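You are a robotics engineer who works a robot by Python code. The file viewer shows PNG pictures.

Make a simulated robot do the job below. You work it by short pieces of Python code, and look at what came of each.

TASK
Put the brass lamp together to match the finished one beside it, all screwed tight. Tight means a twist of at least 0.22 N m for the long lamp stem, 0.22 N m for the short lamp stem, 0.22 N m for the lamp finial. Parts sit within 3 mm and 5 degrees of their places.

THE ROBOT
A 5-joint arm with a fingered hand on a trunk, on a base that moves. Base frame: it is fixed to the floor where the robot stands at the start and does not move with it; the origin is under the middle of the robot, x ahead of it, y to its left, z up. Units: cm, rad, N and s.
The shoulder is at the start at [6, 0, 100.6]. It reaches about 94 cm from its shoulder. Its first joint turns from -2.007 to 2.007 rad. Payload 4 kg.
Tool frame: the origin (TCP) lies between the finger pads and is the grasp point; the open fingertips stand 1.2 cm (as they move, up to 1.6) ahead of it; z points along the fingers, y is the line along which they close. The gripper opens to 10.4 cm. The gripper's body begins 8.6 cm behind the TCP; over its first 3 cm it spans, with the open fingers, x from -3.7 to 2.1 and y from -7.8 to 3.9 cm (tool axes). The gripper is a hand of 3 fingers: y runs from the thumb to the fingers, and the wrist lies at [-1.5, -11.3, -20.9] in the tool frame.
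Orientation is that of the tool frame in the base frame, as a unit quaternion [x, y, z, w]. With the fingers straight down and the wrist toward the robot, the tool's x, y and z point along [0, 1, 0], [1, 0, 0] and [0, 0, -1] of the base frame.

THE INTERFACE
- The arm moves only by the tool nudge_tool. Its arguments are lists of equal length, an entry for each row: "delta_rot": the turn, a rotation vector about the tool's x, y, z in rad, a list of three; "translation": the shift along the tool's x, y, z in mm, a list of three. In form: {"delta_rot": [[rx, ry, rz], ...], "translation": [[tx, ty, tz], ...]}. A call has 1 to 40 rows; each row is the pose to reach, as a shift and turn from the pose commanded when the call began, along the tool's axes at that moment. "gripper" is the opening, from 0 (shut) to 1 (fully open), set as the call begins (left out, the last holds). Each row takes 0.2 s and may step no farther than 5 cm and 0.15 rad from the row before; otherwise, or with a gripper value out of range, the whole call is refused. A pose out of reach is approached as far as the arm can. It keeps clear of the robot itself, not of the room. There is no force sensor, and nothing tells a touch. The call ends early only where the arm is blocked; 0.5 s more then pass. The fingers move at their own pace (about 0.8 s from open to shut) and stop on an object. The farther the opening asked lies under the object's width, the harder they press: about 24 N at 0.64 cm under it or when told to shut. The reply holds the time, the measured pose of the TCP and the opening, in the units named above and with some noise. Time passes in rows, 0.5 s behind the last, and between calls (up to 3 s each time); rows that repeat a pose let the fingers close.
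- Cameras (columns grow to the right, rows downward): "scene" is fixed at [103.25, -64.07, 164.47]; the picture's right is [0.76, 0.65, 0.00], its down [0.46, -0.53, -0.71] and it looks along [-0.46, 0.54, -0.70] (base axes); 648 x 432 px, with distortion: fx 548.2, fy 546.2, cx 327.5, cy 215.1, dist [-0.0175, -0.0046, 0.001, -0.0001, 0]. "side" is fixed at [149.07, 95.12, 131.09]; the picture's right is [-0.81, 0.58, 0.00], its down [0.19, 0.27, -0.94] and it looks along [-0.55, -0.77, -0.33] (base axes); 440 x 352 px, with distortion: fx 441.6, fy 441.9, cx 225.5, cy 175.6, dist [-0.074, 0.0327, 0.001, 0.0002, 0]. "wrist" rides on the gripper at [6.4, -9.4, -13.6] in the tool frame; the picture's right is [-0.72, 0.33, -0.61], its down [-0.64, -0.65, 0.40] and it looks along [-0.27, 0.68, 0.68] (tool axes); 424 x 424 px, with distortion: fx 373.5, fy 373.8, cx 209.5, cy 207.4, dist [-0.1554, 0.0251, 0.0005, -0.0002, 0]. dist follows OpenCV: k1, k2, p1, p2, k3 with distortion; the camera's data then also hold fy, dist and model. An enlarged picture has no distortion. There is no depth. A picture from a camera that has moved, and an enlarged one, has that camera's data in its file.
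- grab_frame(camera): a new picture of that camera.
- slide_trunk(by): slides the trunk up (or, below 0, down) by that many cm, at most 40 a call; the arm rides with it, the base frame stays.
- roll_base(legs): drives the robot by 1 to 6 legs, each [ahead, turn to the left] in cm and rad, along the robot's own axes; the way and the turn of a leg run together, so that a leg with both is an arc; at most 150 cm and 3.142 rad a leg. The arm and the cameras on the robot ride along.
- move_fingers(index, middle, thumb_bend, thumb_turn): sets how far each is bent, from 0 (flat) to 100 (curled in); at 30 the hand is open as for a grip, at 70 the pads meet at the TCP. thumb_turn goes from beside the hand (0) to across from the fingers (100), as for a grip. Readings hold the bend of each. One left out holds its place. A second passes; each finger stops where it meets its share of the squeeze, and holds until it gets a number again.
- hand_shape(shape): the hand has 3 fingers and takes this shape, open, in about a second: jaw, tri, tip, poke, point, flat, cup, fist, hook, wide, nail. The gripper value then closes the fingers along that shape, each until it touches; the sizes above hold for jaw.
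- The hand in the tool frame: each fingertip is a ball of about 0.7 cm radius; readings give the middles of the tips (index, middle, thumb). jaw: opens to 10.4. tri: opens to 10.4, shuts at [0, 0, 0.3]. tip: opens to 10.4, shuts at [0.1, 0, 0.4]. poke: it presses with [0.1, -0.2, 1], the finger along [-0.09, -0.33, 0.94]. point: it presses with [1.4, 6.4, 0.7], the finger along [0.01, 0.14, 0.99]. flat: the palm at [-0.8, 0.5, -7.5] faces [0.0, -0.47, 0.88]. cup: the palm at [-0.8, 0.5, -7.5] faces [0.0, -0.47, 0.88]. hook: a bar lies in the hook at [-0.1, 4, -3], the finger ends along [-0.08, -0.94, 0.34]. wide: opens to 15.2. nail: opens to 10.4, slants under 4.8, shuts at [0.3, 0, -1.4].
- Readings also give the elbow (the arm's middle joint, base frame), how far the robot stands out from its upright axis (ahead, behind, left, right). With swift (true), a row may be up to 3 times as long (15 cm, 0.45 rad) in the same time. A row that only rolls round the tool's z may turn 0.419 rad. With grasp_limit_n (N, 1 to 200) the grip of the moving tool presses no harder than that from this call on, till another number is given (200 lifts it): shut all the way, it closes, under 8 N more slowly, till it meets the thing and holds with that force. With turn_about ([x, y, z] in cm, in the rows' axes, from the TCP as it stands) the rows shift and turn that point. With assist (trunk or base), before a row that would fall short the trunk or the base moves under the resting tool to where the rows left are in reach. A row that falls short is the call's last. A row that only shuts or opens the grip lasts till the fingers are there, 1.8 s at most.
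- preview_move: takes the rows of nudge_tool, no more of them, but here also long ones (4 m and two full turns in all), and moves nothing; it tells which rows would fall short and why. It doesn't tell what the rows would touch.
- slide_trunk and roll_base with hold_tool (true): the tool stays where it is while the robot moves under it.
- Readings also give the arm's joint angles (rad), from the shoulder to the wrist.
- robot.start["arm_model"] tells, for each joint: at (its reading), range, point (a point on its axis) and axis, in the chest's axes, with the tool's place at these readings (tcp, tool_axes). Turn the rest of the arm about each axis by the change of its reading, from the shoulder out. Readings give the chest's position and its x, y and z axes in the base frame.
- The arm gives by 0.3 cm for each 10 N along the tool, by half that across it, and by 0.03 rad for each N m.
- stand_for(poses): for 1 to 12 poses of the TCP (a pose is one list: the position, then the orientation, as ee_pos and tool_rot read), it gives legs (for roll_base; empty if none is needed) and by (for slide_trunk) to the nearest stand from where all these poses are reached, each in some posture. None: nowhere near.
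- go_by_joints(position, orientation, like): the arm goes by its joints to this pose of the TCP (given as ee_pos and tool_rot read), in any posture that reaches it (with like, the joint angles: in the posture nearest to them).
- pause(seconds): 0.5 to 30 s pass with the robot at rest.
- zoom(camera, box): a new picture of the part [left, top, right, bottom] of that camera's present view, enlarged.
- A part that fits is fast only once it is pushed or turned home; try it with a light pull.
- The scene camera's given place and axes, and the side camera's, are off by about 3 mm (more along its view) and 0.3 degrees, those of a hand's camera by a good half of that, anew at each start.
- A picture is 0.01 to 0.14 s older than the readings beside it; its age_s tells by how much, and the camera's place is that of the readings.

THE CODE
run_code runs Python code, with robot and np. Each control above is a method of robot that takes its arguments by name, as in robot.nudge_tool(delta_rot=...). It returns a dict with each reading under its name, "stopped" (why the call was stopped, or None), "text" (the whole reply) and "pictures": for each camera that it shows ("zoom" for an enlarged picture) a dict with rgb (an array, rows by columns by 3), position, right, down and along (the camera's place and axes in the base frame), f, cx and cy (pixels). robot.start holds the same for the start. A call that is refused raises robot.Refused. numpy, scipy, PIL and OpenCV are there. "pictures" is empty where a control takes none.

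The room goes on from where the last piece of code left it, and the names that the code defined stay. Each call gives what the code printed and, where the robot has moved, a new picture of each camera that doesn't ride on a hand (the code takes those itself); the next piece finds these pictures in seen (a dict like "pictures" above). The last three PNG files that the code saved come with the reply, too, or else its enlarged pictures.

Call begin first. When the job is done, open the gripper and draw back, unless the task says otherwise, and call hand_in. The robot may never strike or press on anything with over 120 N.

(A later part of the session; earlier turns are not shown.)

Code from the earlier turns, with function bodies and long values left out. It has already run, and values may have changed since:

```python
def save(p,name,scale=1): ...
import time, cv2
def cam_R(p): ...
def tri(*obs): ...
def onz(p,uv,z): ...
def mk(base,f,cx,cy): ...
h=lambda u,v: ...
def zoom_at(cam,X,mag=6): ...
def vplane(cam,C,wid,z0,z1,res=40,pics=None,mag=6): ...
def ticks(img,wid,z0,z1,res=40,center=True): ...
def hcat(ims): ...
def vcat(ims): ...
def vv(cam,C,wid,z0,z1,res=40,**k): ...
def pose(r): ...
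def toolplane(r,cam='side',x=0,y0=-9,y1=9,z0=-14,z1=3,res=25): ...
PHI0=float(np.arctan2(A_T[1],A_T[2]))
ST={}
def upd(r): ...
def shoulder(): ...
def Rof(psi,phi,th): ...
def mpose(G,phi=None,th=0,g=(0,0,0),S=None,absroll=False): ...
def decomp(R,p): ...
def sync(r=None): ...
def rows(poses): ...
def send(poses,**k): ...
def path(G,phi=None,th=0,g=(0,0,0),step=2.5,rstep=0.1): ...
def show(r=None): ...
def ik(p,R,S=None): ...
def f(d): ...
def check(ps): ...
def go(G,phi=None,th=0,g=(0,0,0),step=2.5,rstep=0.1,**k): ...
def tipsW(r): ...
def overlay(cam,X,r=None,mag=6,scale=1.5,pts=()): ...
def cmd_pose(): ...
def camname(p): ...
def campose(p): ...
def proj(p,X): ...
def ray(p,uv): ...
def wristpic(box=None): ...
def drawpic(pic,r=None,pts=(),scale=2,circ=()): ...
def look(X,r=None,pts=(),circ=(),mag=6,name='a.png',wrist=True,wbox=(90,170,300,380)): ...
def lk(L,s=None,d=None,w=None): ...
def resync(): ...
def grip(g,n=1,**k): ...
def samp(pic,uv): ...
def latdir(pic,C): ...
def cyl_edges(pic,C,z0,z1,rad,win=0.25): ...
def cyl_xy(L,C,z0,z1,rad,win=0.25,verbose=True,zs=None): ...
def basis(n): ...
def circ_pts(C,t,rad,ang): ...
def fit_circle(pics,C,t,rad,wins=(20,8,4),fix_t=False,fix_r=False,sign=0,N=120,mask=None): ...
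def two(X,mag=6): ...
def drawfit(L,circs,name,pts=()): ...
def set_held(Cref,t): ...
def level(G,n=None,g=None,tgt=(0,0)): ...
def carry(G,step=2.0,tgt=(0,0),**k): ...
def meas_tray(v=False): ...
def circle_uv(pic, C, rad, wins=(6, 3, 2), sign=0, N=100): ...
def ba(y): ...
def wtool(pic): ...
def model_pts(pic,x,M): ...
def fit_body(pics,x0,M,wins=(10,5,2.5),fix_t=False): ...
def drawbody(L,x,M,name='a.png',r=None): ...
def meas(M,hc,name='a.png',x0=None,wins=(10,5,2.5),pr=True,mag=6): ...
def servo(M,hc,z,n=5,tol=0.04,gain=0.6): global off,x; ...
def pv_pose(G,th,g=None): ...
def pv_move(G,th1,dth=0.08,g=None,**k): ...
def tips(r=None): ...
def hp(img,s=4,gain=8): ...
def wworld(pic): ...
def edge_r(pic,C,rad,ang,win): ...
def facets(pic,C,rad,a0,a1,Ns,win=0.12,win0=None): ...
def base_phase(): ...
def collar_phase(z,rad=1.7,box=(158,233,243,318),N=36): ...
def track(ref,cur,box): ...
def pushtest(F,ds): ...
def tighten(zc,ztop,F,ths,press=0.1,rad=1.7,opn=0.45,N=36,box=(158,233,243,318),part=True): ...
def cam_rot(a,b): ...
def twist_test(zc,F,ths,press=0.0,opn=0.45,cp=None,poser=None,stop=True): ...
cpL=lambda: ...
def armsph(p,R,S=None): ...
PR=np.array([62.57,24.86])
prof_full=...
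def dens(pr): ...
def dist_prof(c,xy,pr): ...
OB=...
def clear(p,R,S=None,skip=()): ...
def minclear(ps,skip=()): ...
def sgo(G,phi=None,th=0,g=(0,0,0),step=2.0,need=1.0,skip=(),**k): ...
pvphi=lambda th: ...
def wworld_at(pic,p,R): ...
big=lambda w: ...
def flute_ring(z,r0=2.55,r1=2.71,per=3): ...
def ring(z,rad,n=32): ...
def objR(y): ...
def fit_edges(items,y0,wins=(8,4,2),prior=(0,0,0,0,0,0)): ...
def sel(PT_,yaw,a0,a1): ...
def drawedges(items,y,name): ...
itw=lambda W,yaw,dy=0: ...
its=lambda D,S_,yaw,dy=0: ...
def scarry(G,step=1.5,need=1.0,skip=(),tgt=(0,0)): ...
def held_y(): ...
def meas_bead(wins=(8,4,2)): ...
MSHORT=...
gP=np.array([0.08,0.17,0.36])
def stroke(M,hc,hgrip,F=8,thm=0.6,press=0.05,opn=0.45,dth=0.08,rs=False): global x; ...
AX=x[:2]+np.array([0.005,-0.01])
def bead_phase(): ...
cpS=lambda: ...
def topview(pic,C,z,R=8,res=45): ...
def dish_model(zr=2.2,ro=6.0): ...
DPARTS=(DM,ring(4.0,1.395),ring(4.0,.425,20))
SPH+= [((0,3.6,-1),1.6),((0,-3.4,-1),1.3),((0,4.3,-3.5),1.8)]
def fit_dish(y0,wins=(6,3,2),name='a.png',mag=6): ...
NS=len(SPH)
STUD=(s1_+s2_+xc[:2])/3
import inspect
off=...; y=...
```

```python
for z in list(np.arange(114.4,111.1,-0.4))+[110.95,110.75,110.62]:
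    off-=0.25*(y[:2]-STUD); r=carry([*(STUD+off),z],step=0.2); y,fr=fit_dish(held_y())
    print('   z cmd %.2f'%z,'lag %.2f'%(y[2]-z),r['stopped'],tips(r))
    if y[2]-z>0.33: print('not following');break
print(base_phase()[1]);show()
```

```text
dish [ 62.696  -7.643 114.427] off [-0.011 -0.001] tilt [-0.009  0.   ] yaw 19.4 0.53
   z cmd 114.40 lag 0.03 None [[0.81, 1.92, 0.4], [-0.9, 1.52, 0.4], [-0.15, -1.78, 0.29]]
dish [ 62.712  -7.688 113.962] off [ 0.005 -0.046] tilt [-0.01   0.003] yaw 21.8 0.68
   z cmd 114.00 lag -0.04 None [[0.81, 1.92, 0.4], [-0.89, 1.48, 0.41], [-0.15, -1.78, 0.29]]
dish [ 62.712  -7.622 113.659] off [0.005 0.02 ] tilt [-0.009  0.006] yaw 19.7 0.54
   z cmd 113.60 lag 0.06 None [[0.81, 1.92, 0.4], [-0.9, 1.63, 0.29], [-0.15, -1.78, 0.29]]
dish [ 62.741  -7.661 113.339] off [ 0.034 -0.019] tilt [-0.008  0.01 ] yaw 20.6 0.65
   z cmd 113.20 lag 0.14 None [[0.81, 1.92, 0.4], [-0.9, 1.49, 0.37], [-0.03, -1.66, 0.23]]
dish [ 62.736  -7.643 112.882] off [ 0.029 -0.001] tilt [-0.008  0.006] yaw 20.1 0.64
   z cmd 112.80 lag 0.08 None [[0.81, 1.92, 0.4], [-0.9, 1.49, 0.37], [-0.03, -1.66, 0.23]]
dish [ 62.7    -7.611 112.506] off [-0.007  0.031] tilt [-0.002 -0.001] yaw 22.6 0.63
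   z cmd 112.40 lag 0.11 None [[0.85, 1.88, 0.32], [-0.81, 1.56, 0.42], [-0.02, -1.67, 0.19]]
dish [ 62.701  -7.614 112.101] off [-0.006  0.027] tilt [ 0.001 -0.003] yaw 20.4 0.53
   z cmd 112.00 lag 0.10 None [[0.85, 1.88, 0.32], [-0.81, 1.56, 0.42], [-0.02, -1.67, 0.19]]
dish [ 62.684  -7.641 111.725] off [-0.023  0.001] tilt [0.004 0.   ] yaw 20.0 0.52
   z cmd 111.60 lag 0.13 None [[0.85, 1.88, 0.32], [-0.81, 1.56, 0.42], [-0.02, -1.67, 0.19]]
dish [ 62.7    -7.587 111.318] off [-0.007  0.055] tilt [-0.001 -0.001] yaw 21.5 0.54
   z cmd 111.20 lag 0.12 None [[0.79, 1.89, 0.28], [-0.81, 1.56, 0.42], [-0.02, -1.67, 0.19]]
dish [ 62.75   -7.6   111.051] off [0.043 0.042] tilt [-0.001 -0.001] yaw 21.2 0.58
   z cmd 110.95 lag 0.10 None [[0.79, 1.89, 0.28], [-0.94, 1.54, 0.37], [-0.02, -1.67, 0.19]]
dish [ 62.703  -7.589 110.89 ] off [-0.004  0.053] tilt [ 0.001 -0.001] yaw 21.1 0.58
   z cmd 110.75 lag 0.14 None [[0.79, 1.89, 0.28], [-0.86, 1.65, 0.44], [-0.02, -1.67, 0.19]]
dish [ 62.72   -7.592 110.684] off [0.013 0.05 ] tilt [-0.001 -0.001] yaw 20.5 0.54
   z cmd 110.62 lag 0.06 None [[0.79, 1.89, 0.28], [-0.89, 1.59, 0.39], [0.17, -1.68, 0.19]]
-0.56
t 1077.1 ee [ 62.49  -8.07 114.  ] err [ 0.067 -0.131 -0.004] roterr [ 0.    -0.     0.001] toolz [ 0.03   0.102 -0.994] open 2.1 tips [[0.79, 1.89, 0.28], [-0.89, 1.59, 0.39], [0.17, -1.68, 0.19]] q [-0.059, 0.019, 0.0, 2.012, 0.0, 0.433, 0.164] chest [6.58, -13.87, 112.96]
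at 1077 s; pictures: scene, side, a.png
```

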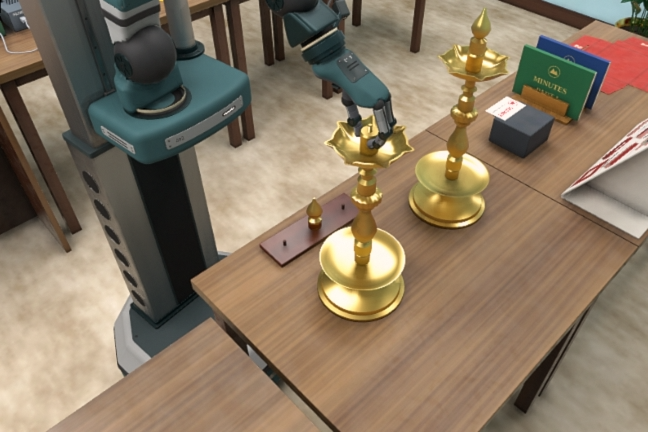

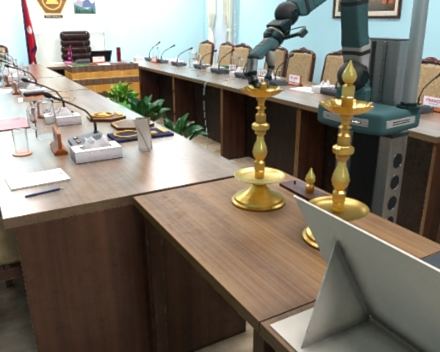

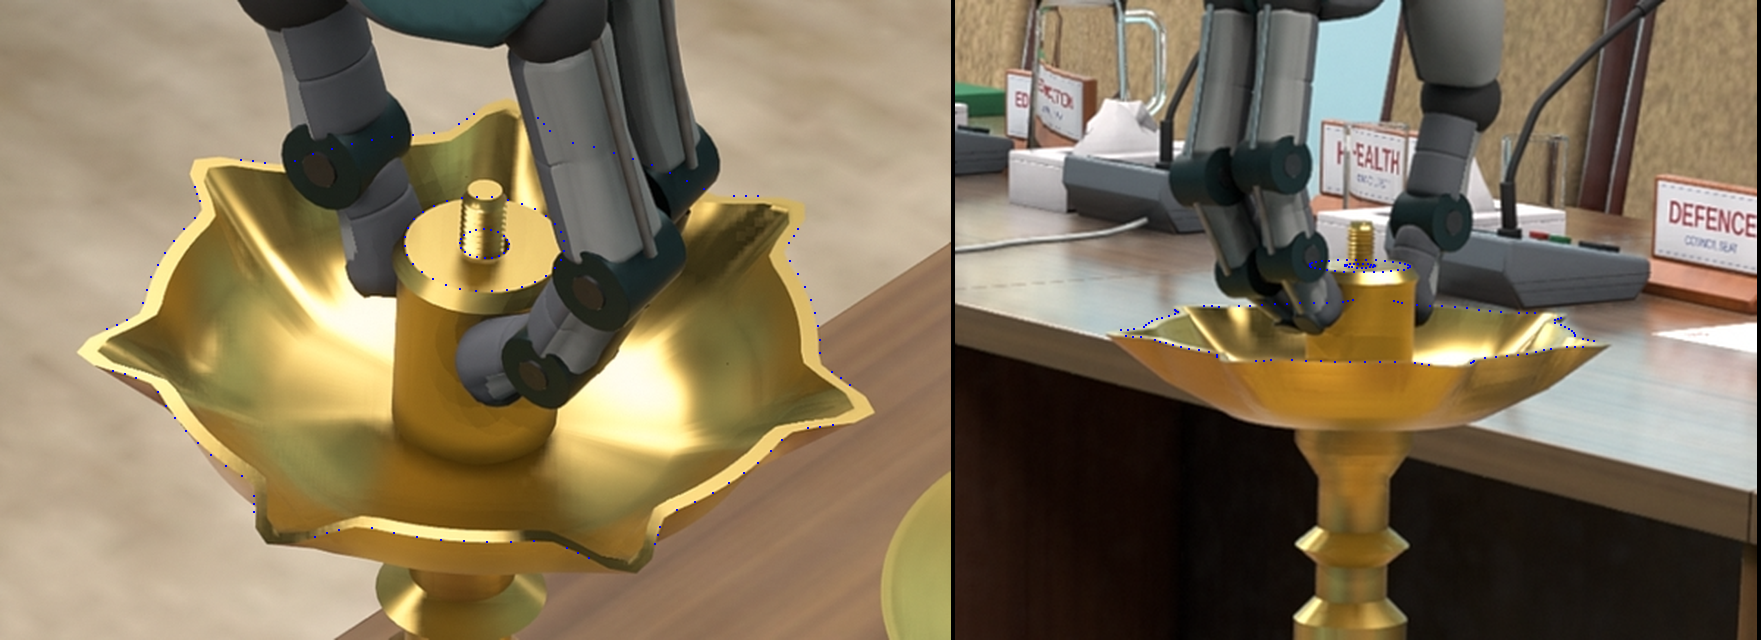

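```python
grip(0,2,grasp_limit_n=3); r=grip(0.45,3)
y,fr=fit_dish(y); resync(); show(); print(tips(r)); 
for i in range(2): y,fr=fit_dish(y)
print(DPARTS if len(str(DPARTS))<1500 else 'long')
```

```text
dish [ 62.721  -7.594 110.695] off [0.014 0.048] tilt [-0.002 -0.002] yaw 21.3 0.56
resync [ 62.388  -7.93  114.028] [-0.008  0.05   0.052] [0.076 0.676 0.166 0.   ]
t 1079.9 ee [ 62.38  -7.88 114.08] err [-0.008  0.05   0.052] roterr [ 0.    -0.     0.001] toolz [ 0.03   0.102 -0.994] open 4.61 tips [[0.86, 3.01, 0.41], [-0.91, 3.08, 0.43], [-0.02, -3.28, 0.31]] q [-0.061, 0.017, 0.0, 2.012, 0.0, 0.433, 0.166] chest [6.56, -13.87, 112.96]
[[0.86, 3.01, 0.41], [-0.91, 3.08, 0.43], [-0.02, -3.28, 0.31]]
dish [ 62.715  -7.587 110.685] off [0.008 0.055] tilt [-0.002 -0.002] yaw 21.3 0.58
dish [ 62.728  -7.6   110.7  ] off [0.021 0.041] tilt [-0.002 -0.002] yaw 21.3 0.55
long
at 1080 s; pictures: scene, side, a.png
```

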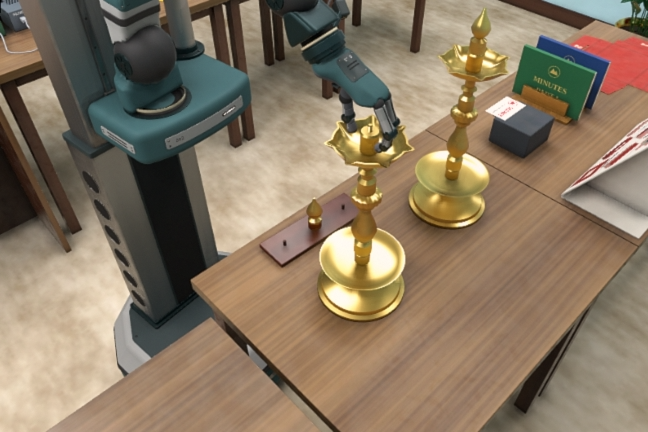

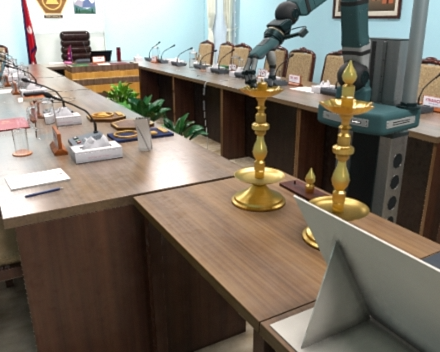

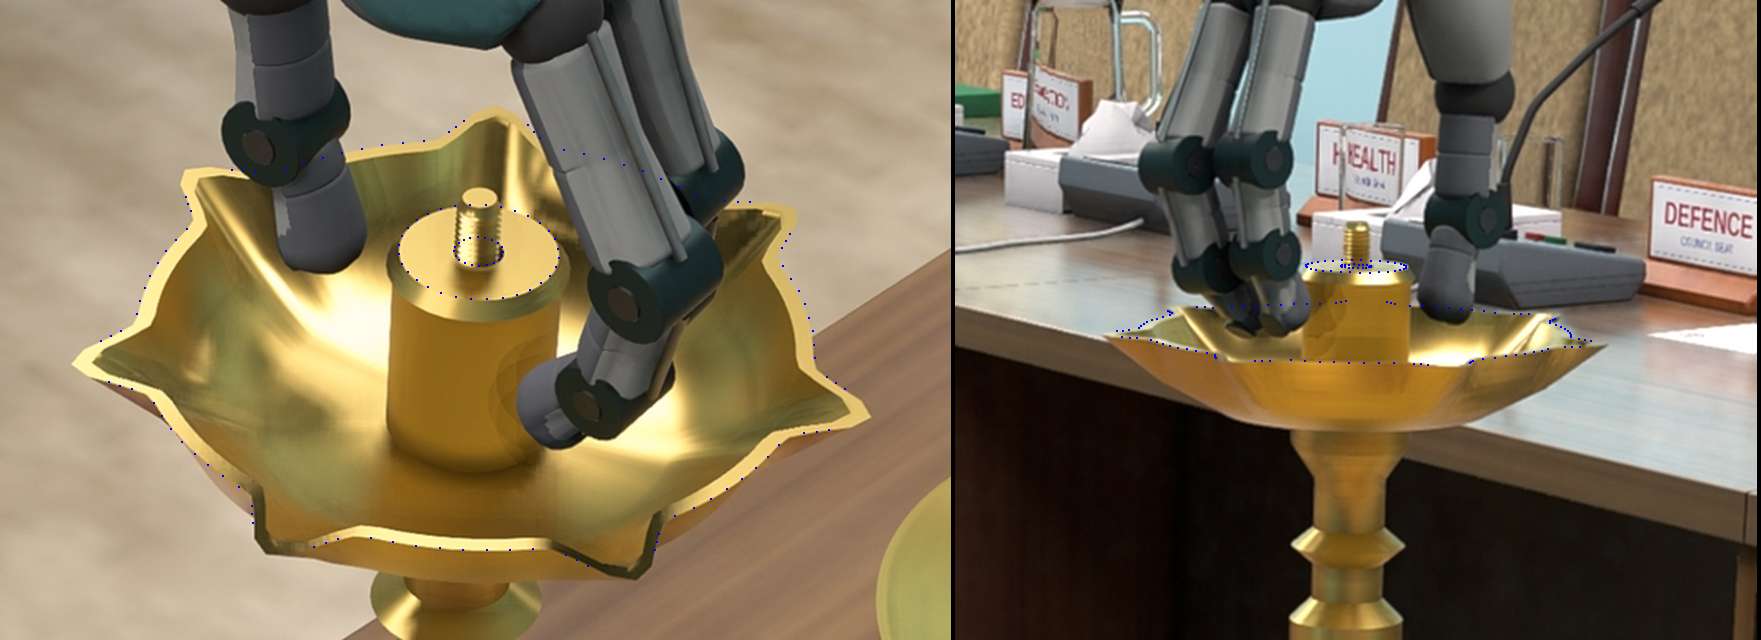

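```python
del SPH[NS:]
print(PHI0,pvphi(0.166),ST['p']+ST['R']@gP)
yr,_=fit_dish(np.array([*PR,110.8,0,0,np.radians(0.8)]),name='b.png')
zc=113.7
pv_move([*AX,zc],-0.25,0.1)
r0=grip(0,3,grasp_limit_n=6)
y,fr=fit_dish(y)
r1=pv_move([*AX,zc],0.0,0.05)
y0=y.copy();y0[5]-=0.25
y,fr=fit_dish(y0,wins=(12,6,3,2));print(tips(r0),tips(r1))
```

```text
0.6457332882993454 0.6523984249402214 [ 62.573  -7.823 113.682]
dish [ 62.576  24.854 110.807] off [-0.131 32.496] tilt [ 0.001 -0.   ] yaw 0.8 0.64
dish [ 62.717  -7.606 110.684] off [0.01  0.036] tilt [-0.001  0.   ] yaw 21.4 0.63
dish [ 62.676  -7.703 110.71 ] off [-0.031 -0.061] tilt [-0.  0.] yaw 10.6 0.52
[[0.92, 1.95, 0.36], [-0.9, 1.87, 0.38], [-0.01, -1.93, 0.21]] [[0.92, 1.95, 0.36], [-0.9, 1.87, 0.38], [-0.04, -2.02, 0.27]]
at 1085 s; pictures: scene, side, b.png, a.png
```

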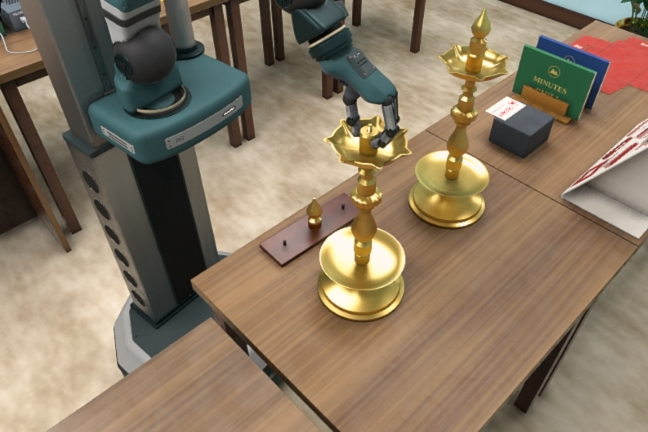

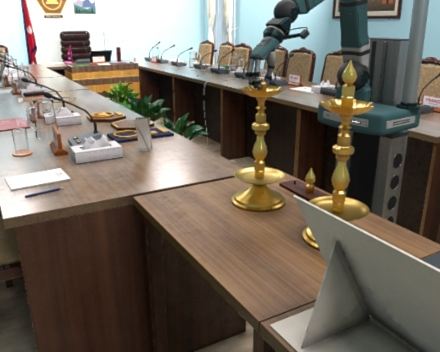

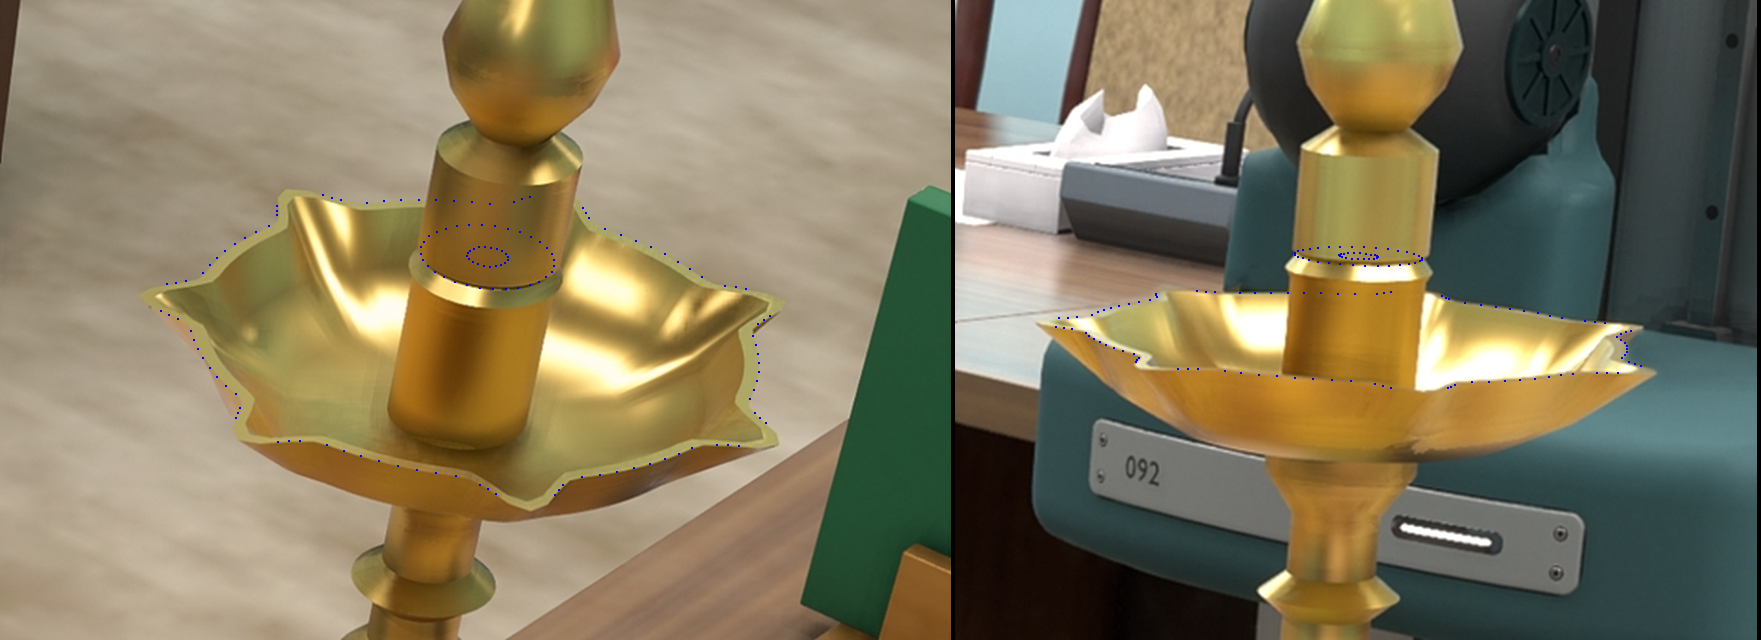

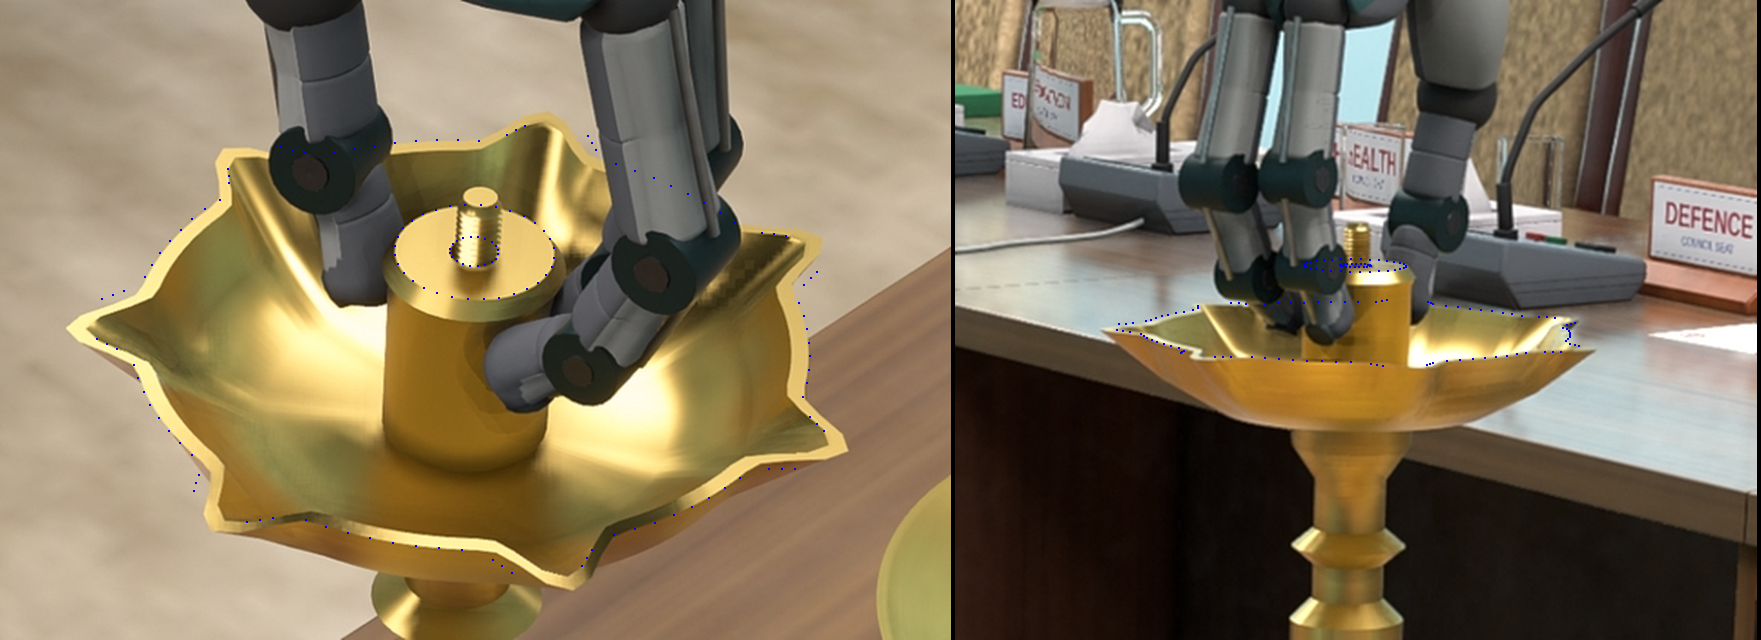

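```python
def polar_dish(C,zr,name=None):
    pic=zoom_at('scene',np.array([*C,zr]),5)
    a=np.radians(np.arange(0,360,0.5));rr=np.arange(4.5,8.5,0.025)
    P=np.stack([C[0]+rr[:,None]*np.cos(a),C[1]+rr[:,None]*np.sin(a),np.full((len(rr),len(a)),zr)],-1)
    uv=proj(pic,P.reshape(-1,3)).reshape(len(rr),len(a),2).astype(np.float32)
    im=cv2.remap(pic['rgb'],uv[...,0],uv[...,1],cv2.INTER_LINEAR)
    return im
import cv2
from PIL import Image, ImageDraw
print([ (m[0][:,2].min(),m[0][:,2].max(),np.hypot(m[0][:,0],m[0][:,1]).max()) for m in DPARTS])
zr=max(m[0][:,2].max() for m in DPARTS if np.hypot(m[0][:,0],m[0][:,1]).max()>4)
A=polar_dish(yr[:2],yr[2]+zr);B=polar_dish(y[:2],y[2]+zr)
im=Image.fromarray(np.vstack([A,B])).resize((1440,640));d=ImageDraw.Draw(im)
for k in range(0,360,10): d.line([(k*4,310),(k*4,330)],fill='red');d.text((k*4+2,300),str(k),fill='blue')
im.save('a.png')
```

```text
[(np.float64(2.2), np.float64(2.2), np.float64(6.600832426571357)), (np.float64(4.0), np.float64(4.0), np.float64(1.395)), (np.float64(4.0), np.float64(4.0), np.float64(0.425))]
at 1085 s; pictures: a.png
```

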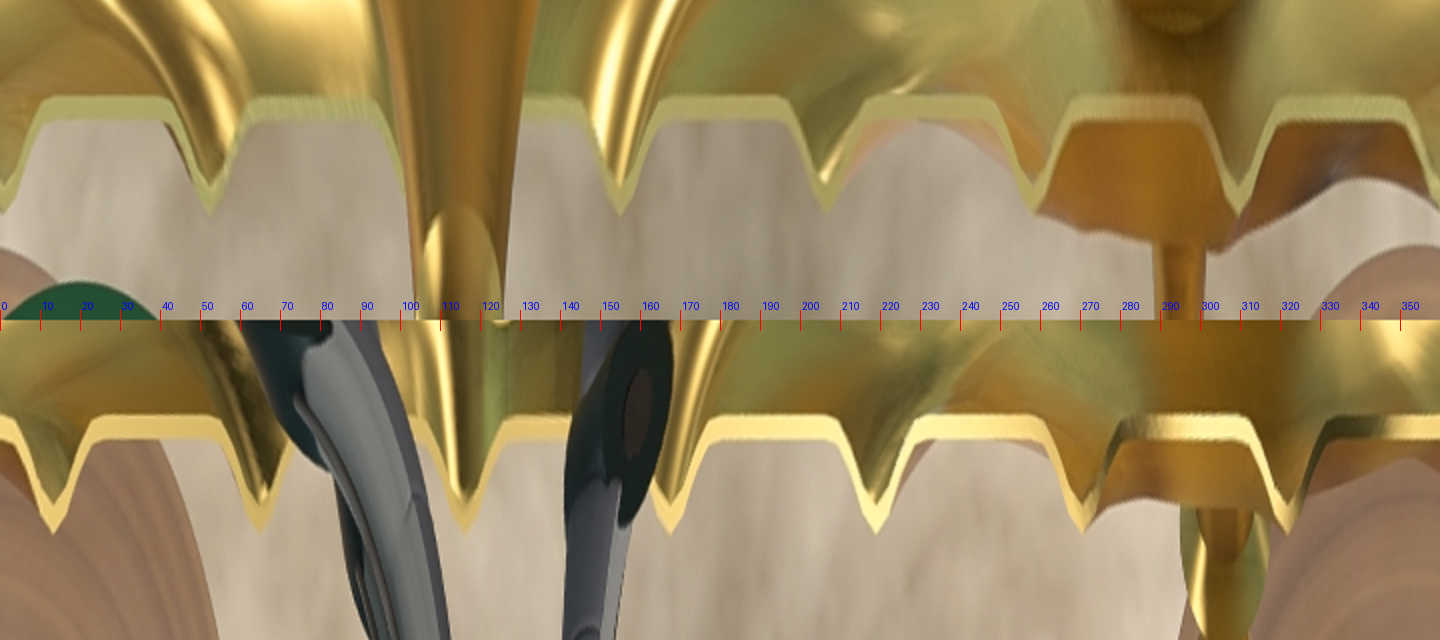

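```python
from scipy.ndimage import gaussian_gradient_magnitude, map_coordinates
def dish_yaw(C,zb):
    im=polar_dish(C,zb+2.2).astype(float);g=np.sqrt(sum(gaussian_gradient_magnitude(im[...,c],1.2,mode='wrap')**2 for c in range(3)));g=np.minimum(g,12)
    s=np.linspace(-1,1,25);da=s*9.3;rr=7.15-np.abs(s)*1.15
    ys=np.arange(-25.7,25.7,0.1);sc=[]
    for w in ys:
        aa=((w+da[None]+np.arange(7)[:,None]*360/7)%360)*2;r_=np.broadcast_to((rr-4.5)/0.025,aa.shape)
        sc.append(map_coordinates(g,[r_.ravel(),aa.ravel()],order=1,mode='wrap').mean())
    return round(float(ys[np.argmax(sc)]),1)
print(dish_yaw(yr[:2],yr[2]),dish_yaw(y[:2],y[2]))
r1=pv_move([*AX,zc],0.22,0.05)
print(dish_yaw(STUD,110.7),tips(r1))
grip(0,1,grasp_limit_n=3);grip(0.45,3)
w=dish_yaw(STUD,110.7);y0=y.copy();y0[5]=np.radians(w);y,fr=fit_dish(y0);print(w)
```

```text
2.2 11.8
3.0 [[0.87, 1.77, 0.4], [-0.9, 1.87, 0.38], [0.01, -2.05, 0.3]]
dish [ 62.674  -7.633 110.702] off [-0.033  0.009] tilt [-0.002  0.   ] yaw 4.4 0.6
4.7
at 1089 s; pictures: scene, side, a.png
```

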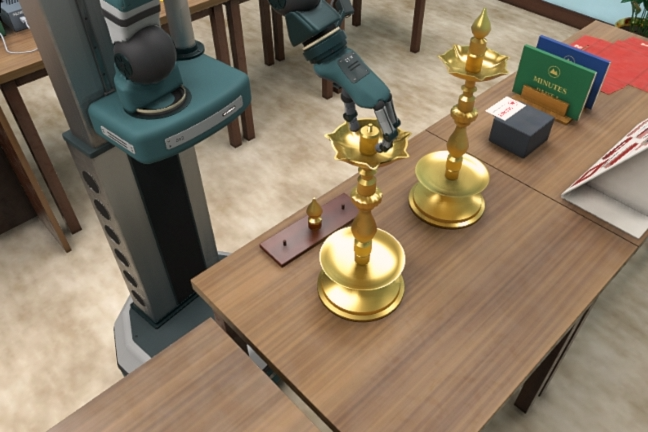

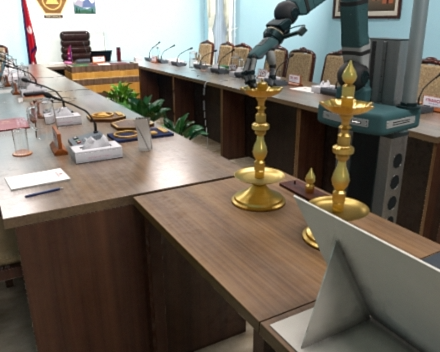

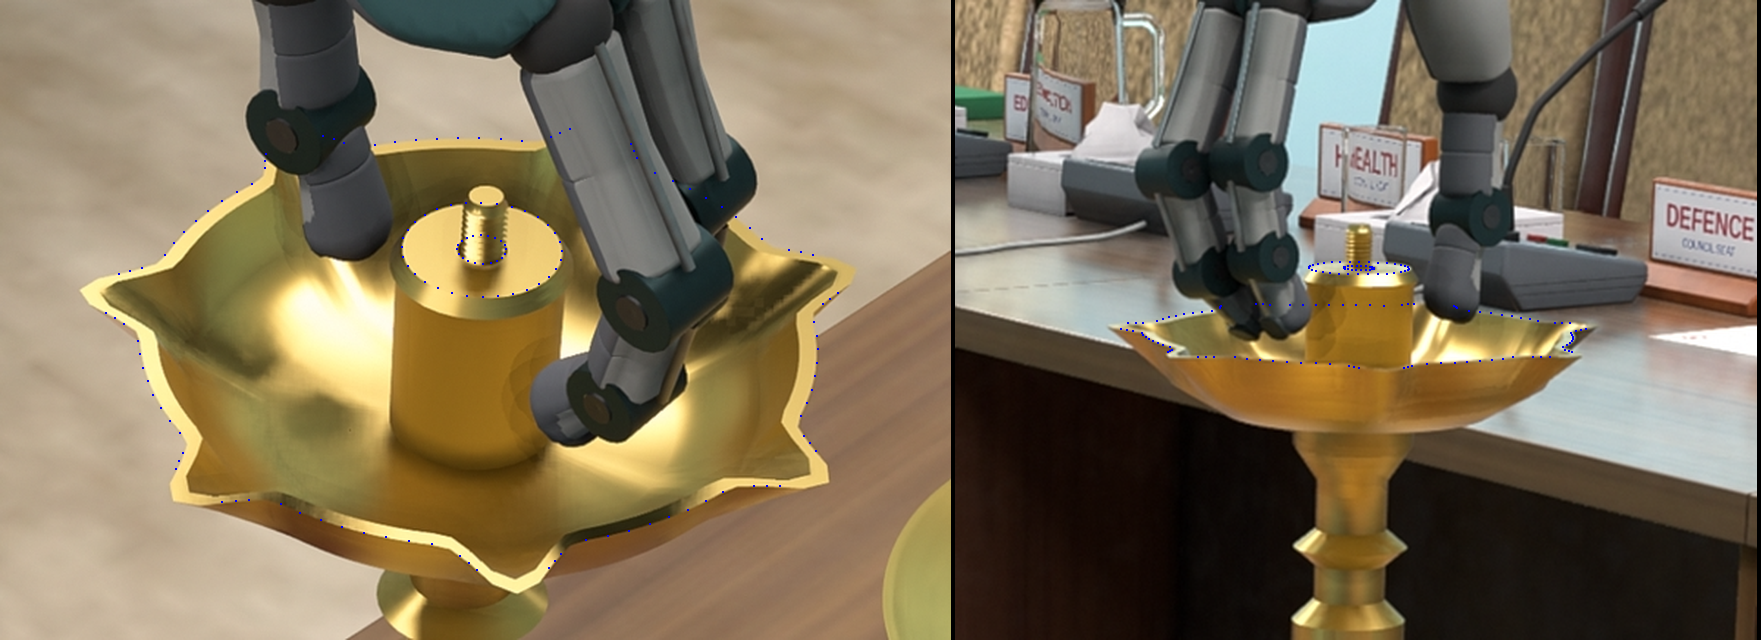

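```python
pv_move([*AX,zc],0.0,0.1);grip(0,3,grasp_limit_n=6);pv_move([*AX,zc],0.06,0.03);grip(0,1,grasp_limit_n=3);grip(0.45,3)
pv_move([*AX,zc],0.0,0.1)
pv_move([*AX,121],0.0,0.1)
w=dish_yaw(STUD,110.7);y0=y.copy();y0[5]=np.radians(w);y,fr=fit_dish(y0,name=None);print(w)
print({k:(v[0],v[1].shape) for k,v in OB.items()}); print(prof_full)
PF=np.array([45.12,-1.80])
hcat([vv('scene',PF,6,75,87,50),vv('side',PF,6,75,87,50),vv('scene',PR,6,112.4,124.4,50),vv('side',PR,6,112.4,124.4,50),vv('side',STUD,6,108,120,50)]).save('a.png')
```

```text
dish [ 62.673  -7.682 110.69 ] off [-0.034 -0.041] tilt [-0.  0.] yaw 2.9 0.69
2.2
{'new': (array([62.696, -7.647]), (164, 2)), 'ref': (array([62.57, 24.86]), (207, 2)), 'fin': (array([45.116, -1.804]), (28, 2))}
[(76.1, 8.8), (78, 7.9), (81, 3.5), (84, 2), (84.2, 6), (85.3, 8.2), (85.4, 1.7), (89.6, 1.7), (93, 2.4), (98, 1.2), (99, 1.7), (100, 1.7), (100.5, 2.8), (101.8, 2.8), (102.3, 1.7), (110.6, 1.7), (110.8, 3.5), (113.3, 7), (113.4, 1.6), (117, 1.6), (119.4, 1.8), (123.3, 0.2)]
at 1099 s; pictures: scene, side, a.png
```

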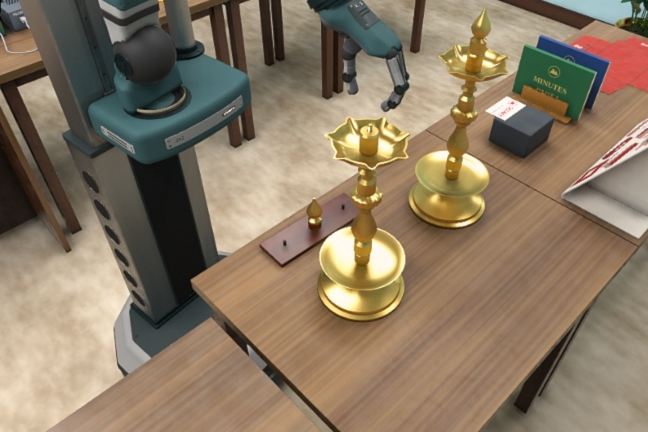

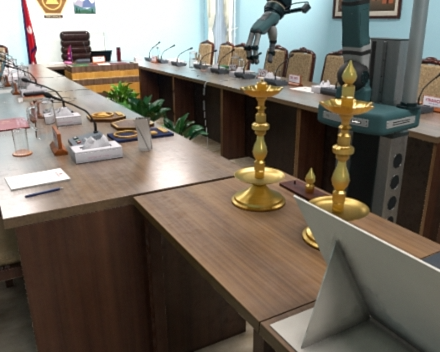

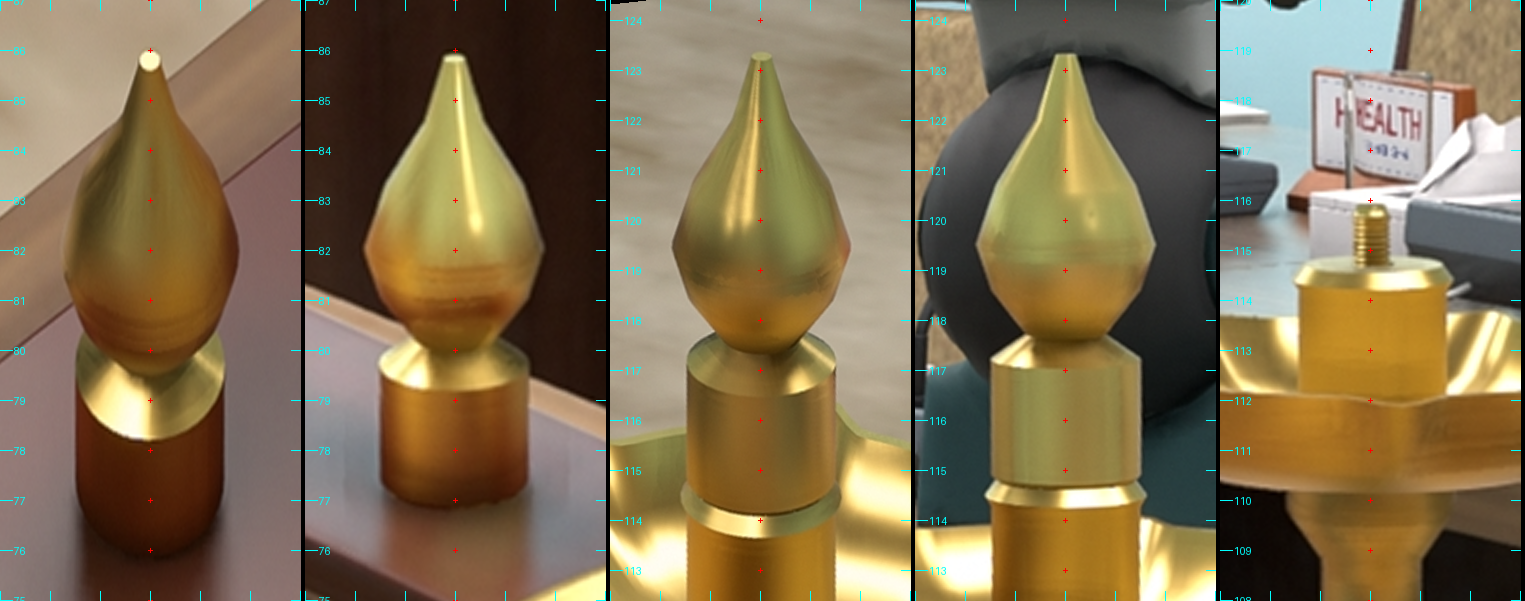

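```python
OB['new']=[AX,dens([p for p in prof_full if p[0]<113.35]+[(113.4,1.6),(114.7,1.6),(114.8,0.4),(116,0.4)])]
MFIN={'cones':[(0.05,1.49,2.35,1.49),(0.05,1.49,2.35,1.49),(3.75,1.53,4.6,1.78),(4.75,1.77,5.6,1.50),(5.8,1.40,7.0,0.69),(7.3,0.57,8.3,0.25)],'circles':[(0,1.49,'front'),(2.42,1.49,'front')]}
xr=meas(MFIN,4,x0=[*PR,114.85,0,0],name='b.png',wins=(5,2.5))
xf=meas(MFIN,4,x0=[*PF,77.4,0,0],name='a.png',wins=(5,2.5))
L=two([*STUD,115.3]);cyl_xy(L,[*STUD,115.3],115.0,115.7,0.385,win=0.15);cyl_xy(L,[*STUD,113],112.6,114.0,1.48,zs=(111.8,113.3))
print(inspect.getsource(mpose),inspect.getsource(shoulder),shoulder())
for hz in(78.9,81.4):
  for dS in([0,0,0],[0,0,4],[0,0,8],[-5,0,0],[-8,0,0]):
    S=shoulder()+dS
    try:
        p,R=mpose(np.array([*xf[:2],hz]),PHI0,0,gP,S)
    except TypeError:
        p,R=mpose(np.array([*xf[:2],hz]),PHI0,0,gP)
    k=ik(p,R,S);print(hz,dS,{a:b for a,b in k.items() if a not in('el','w')},k['el'],k['w'],clear(p,R,S))
```

```text
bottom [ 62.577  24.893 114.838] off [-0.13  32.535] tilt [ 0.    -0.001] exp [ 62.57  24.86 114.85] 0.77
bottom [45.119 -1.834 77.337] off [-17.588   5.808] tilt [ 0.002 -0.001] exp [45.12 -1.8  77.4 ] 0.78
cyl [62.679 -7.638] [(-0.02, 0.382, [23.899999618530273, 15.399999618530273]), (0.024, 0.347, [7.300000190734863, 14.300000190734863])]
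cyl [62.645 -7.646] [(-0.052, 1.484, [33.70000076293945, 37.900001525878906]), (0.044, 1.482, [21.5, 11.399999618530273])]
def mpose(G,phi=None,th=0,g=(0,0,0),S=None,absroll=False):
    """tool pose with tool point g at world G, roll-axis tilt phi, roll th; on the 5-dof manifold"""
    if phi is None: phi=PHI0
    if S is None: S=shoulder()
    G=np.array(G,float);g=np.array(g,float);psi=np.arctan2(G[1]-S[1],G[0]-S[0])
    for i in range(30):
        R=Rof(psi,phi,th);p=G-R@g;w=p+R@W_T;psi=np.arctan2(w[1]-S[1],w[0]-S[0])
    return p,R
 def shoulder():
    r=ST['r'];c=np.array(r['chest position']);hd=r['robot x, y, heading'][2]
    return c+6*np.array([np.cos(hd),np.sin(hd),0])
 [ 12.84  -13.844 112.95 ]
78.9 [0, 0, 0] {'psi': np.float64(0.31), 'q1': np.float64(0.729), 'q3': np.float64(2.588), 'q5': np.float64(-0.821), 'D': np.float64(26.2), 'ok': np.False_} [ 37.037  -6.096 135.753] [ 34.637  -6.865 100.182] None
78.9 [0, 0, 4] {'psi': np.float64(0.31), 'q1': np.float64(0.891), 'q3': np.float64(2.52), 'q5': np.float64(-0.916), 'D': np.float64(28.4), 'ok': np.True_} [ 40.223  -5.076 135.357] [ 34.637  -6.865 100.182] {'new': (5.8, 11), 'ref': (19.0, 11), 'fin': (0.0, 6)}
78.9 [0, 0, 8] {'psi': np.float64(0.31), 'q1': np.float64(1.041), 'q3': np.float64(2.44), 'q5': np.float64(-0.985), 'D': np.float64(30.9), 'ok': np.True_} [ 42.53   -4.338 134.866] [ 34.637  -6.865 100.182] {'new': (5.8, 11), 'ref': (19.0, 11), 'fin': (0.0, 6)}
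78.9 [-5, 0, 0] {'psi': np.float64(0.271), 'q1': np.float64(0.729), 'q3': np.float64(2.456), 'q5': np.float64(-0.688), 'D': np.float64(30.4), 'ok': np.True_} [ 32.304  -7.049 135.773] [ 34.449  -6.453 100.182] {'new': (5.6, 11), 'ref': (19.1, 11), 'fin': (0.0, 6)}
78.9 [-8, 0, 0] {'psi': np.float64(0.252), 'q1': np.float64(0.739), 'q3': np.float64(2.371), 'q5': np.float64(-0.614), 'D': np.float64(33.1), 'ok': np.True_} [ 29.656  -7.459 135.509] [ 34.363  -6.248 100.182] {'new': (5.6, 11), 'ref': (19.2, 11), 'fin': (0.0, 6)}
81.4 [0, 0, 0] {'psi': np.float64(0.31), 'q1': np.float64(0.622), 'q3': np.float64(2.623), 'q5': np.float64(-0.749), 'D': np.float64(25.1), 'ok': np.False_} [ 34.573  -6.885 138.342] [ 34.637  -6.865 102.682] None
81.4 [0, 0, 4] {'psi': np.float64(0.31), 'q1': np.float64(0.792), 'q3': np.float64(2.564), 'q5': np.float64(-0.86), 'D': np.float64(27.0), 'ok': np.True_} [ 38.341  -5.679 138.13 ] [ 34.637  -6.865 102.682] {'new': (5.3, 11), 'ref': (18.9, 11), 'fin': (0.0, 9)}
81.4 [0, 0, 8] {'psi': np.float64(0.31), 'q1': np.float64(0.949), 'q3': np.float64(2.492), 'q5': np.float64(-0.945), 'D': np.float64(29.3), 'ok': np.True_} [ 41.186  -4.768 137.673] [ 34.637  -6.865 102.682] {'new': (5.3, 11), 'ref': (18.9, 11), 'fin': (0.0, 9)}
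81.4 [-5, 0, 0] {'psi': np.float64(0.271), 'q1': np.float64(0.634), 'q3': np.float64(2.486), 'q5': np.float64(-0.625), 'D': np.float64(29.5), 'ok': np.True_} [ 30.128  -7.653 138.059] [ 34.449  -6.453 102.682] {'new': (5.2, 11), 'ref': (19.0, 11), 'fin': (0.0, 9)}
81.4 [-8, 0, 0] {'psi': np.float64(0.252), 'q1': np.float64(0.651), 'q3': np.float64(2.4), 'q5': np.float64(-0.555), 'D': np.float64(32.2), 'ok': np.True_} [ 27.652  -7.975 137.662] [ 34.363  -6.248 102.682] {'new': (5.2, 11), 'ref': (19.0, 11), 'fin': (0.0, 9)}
at 1099 s; pictures: b.png, a.png
```

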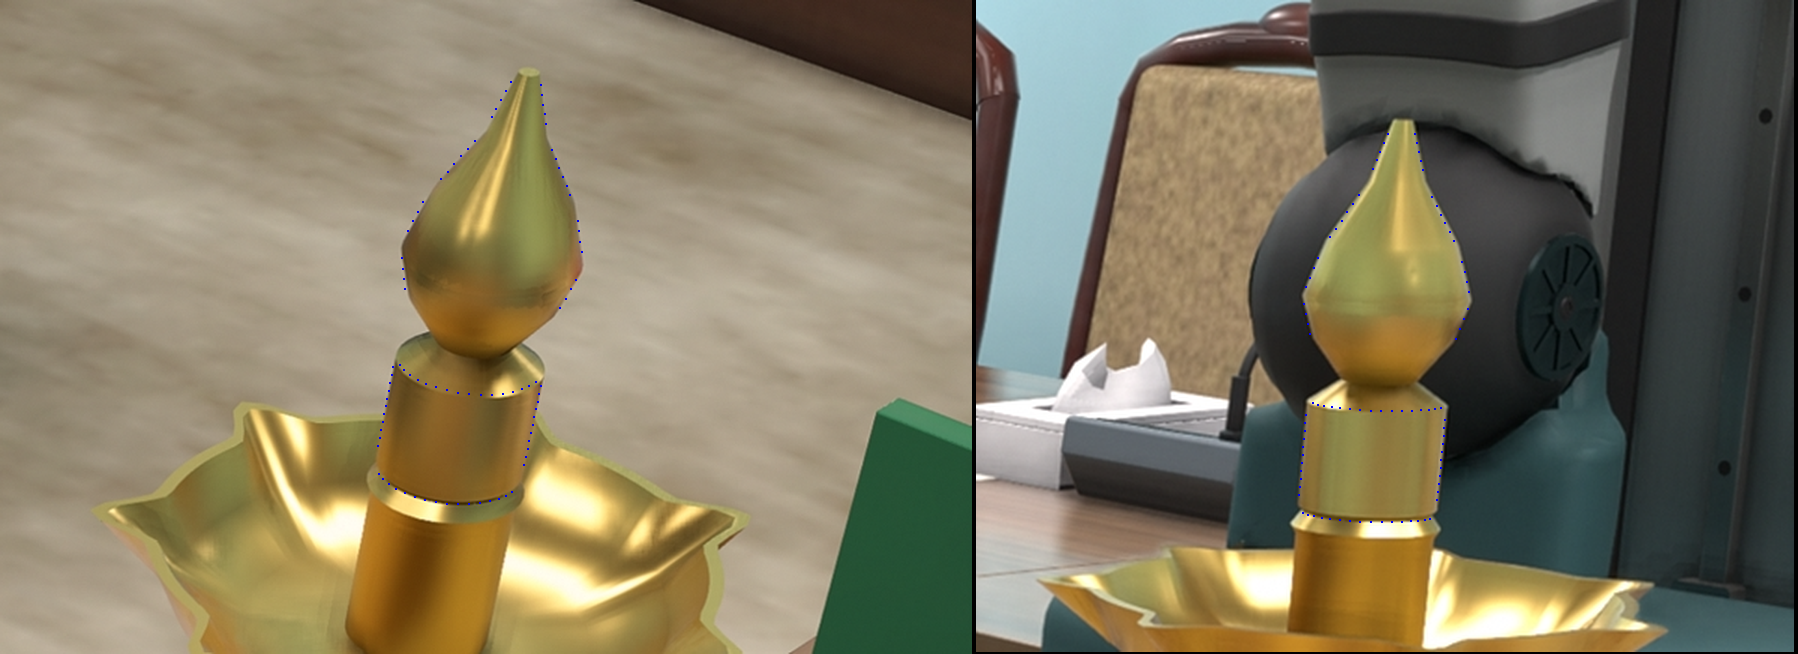

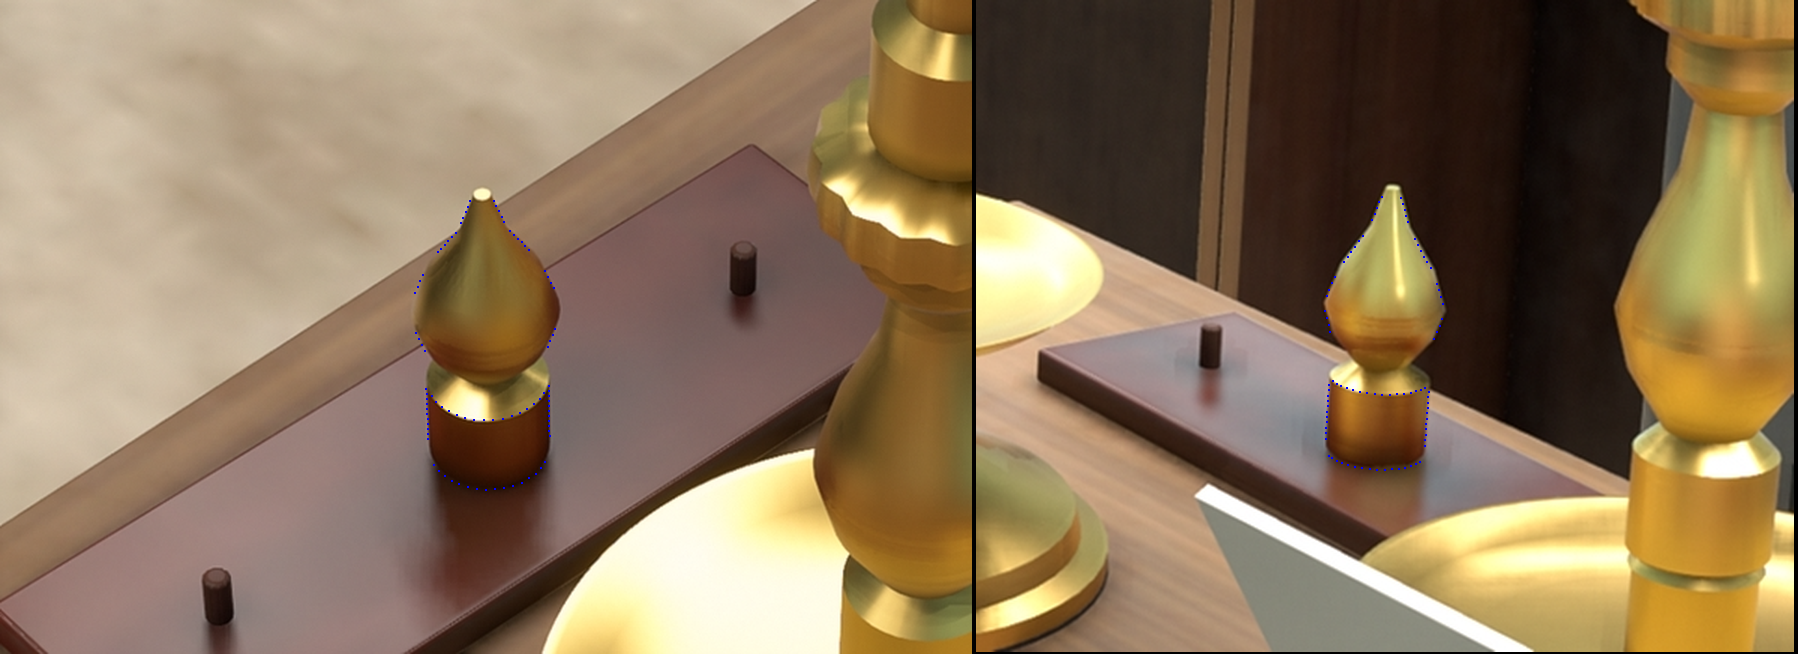

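```python
STUD=np.array([62.69,-7.642]);PF=xf[:2].copy();OB['fin'][0][:]=PF
pv_move([*AX,124],0.0,0.1)
r=upd(robot.roll_base(legs=[[-8,0]]));print(r['stopped'],r['robot x, y, heading']);resync();print(shoulder())
sgo([*PF,122],PHI0,0,gP)
sgo([*PF,92],PHI0,0,gP,step=2.5)
resync();show()
L=look([*PF,86],ST['r'],mag=4)
```

```text
None [-1.46, -14.29, 0.015]
resync [ 54.389  -7.774 124.323] [ 0.001 -0.016 -0.083] [ 0.092  0.646  0.004 -0.   ]
[  4.549 -13.91  112.9  ]
clear {'new': (9.2, 9), 'ref': (23.1, 9), 'fin': (35.9, 9)}
clear {'new': (6.4, 11), 'ref': (20.2, 11), 'fin': (6.4, 9)}
resync [44.986 -1.969 92.424] [ 0.074  0.039 -0.014] [ 0.251  0.645 -0.001 -0.   ]
t 1107.8 ee [45.06 -1.93 92.41] err [ 0.074  0.039 -0.014] roterr [-0.001  0.001 -0.003] toolz [-0.001 -0.002 -1.   ] open 4.61 tips [[0.94, 3.12, 0.37], [-0.88, 3.02, 0.43], [-0.01, -3.09, 0.37]] q [-0.234, 0.291, 0.0, 2.442, 0.0, -0.237, -0.002] chest [-1.45, -14.0, 112.9]
at 1108 s; pictures: scene, side, a.png, w.png
```

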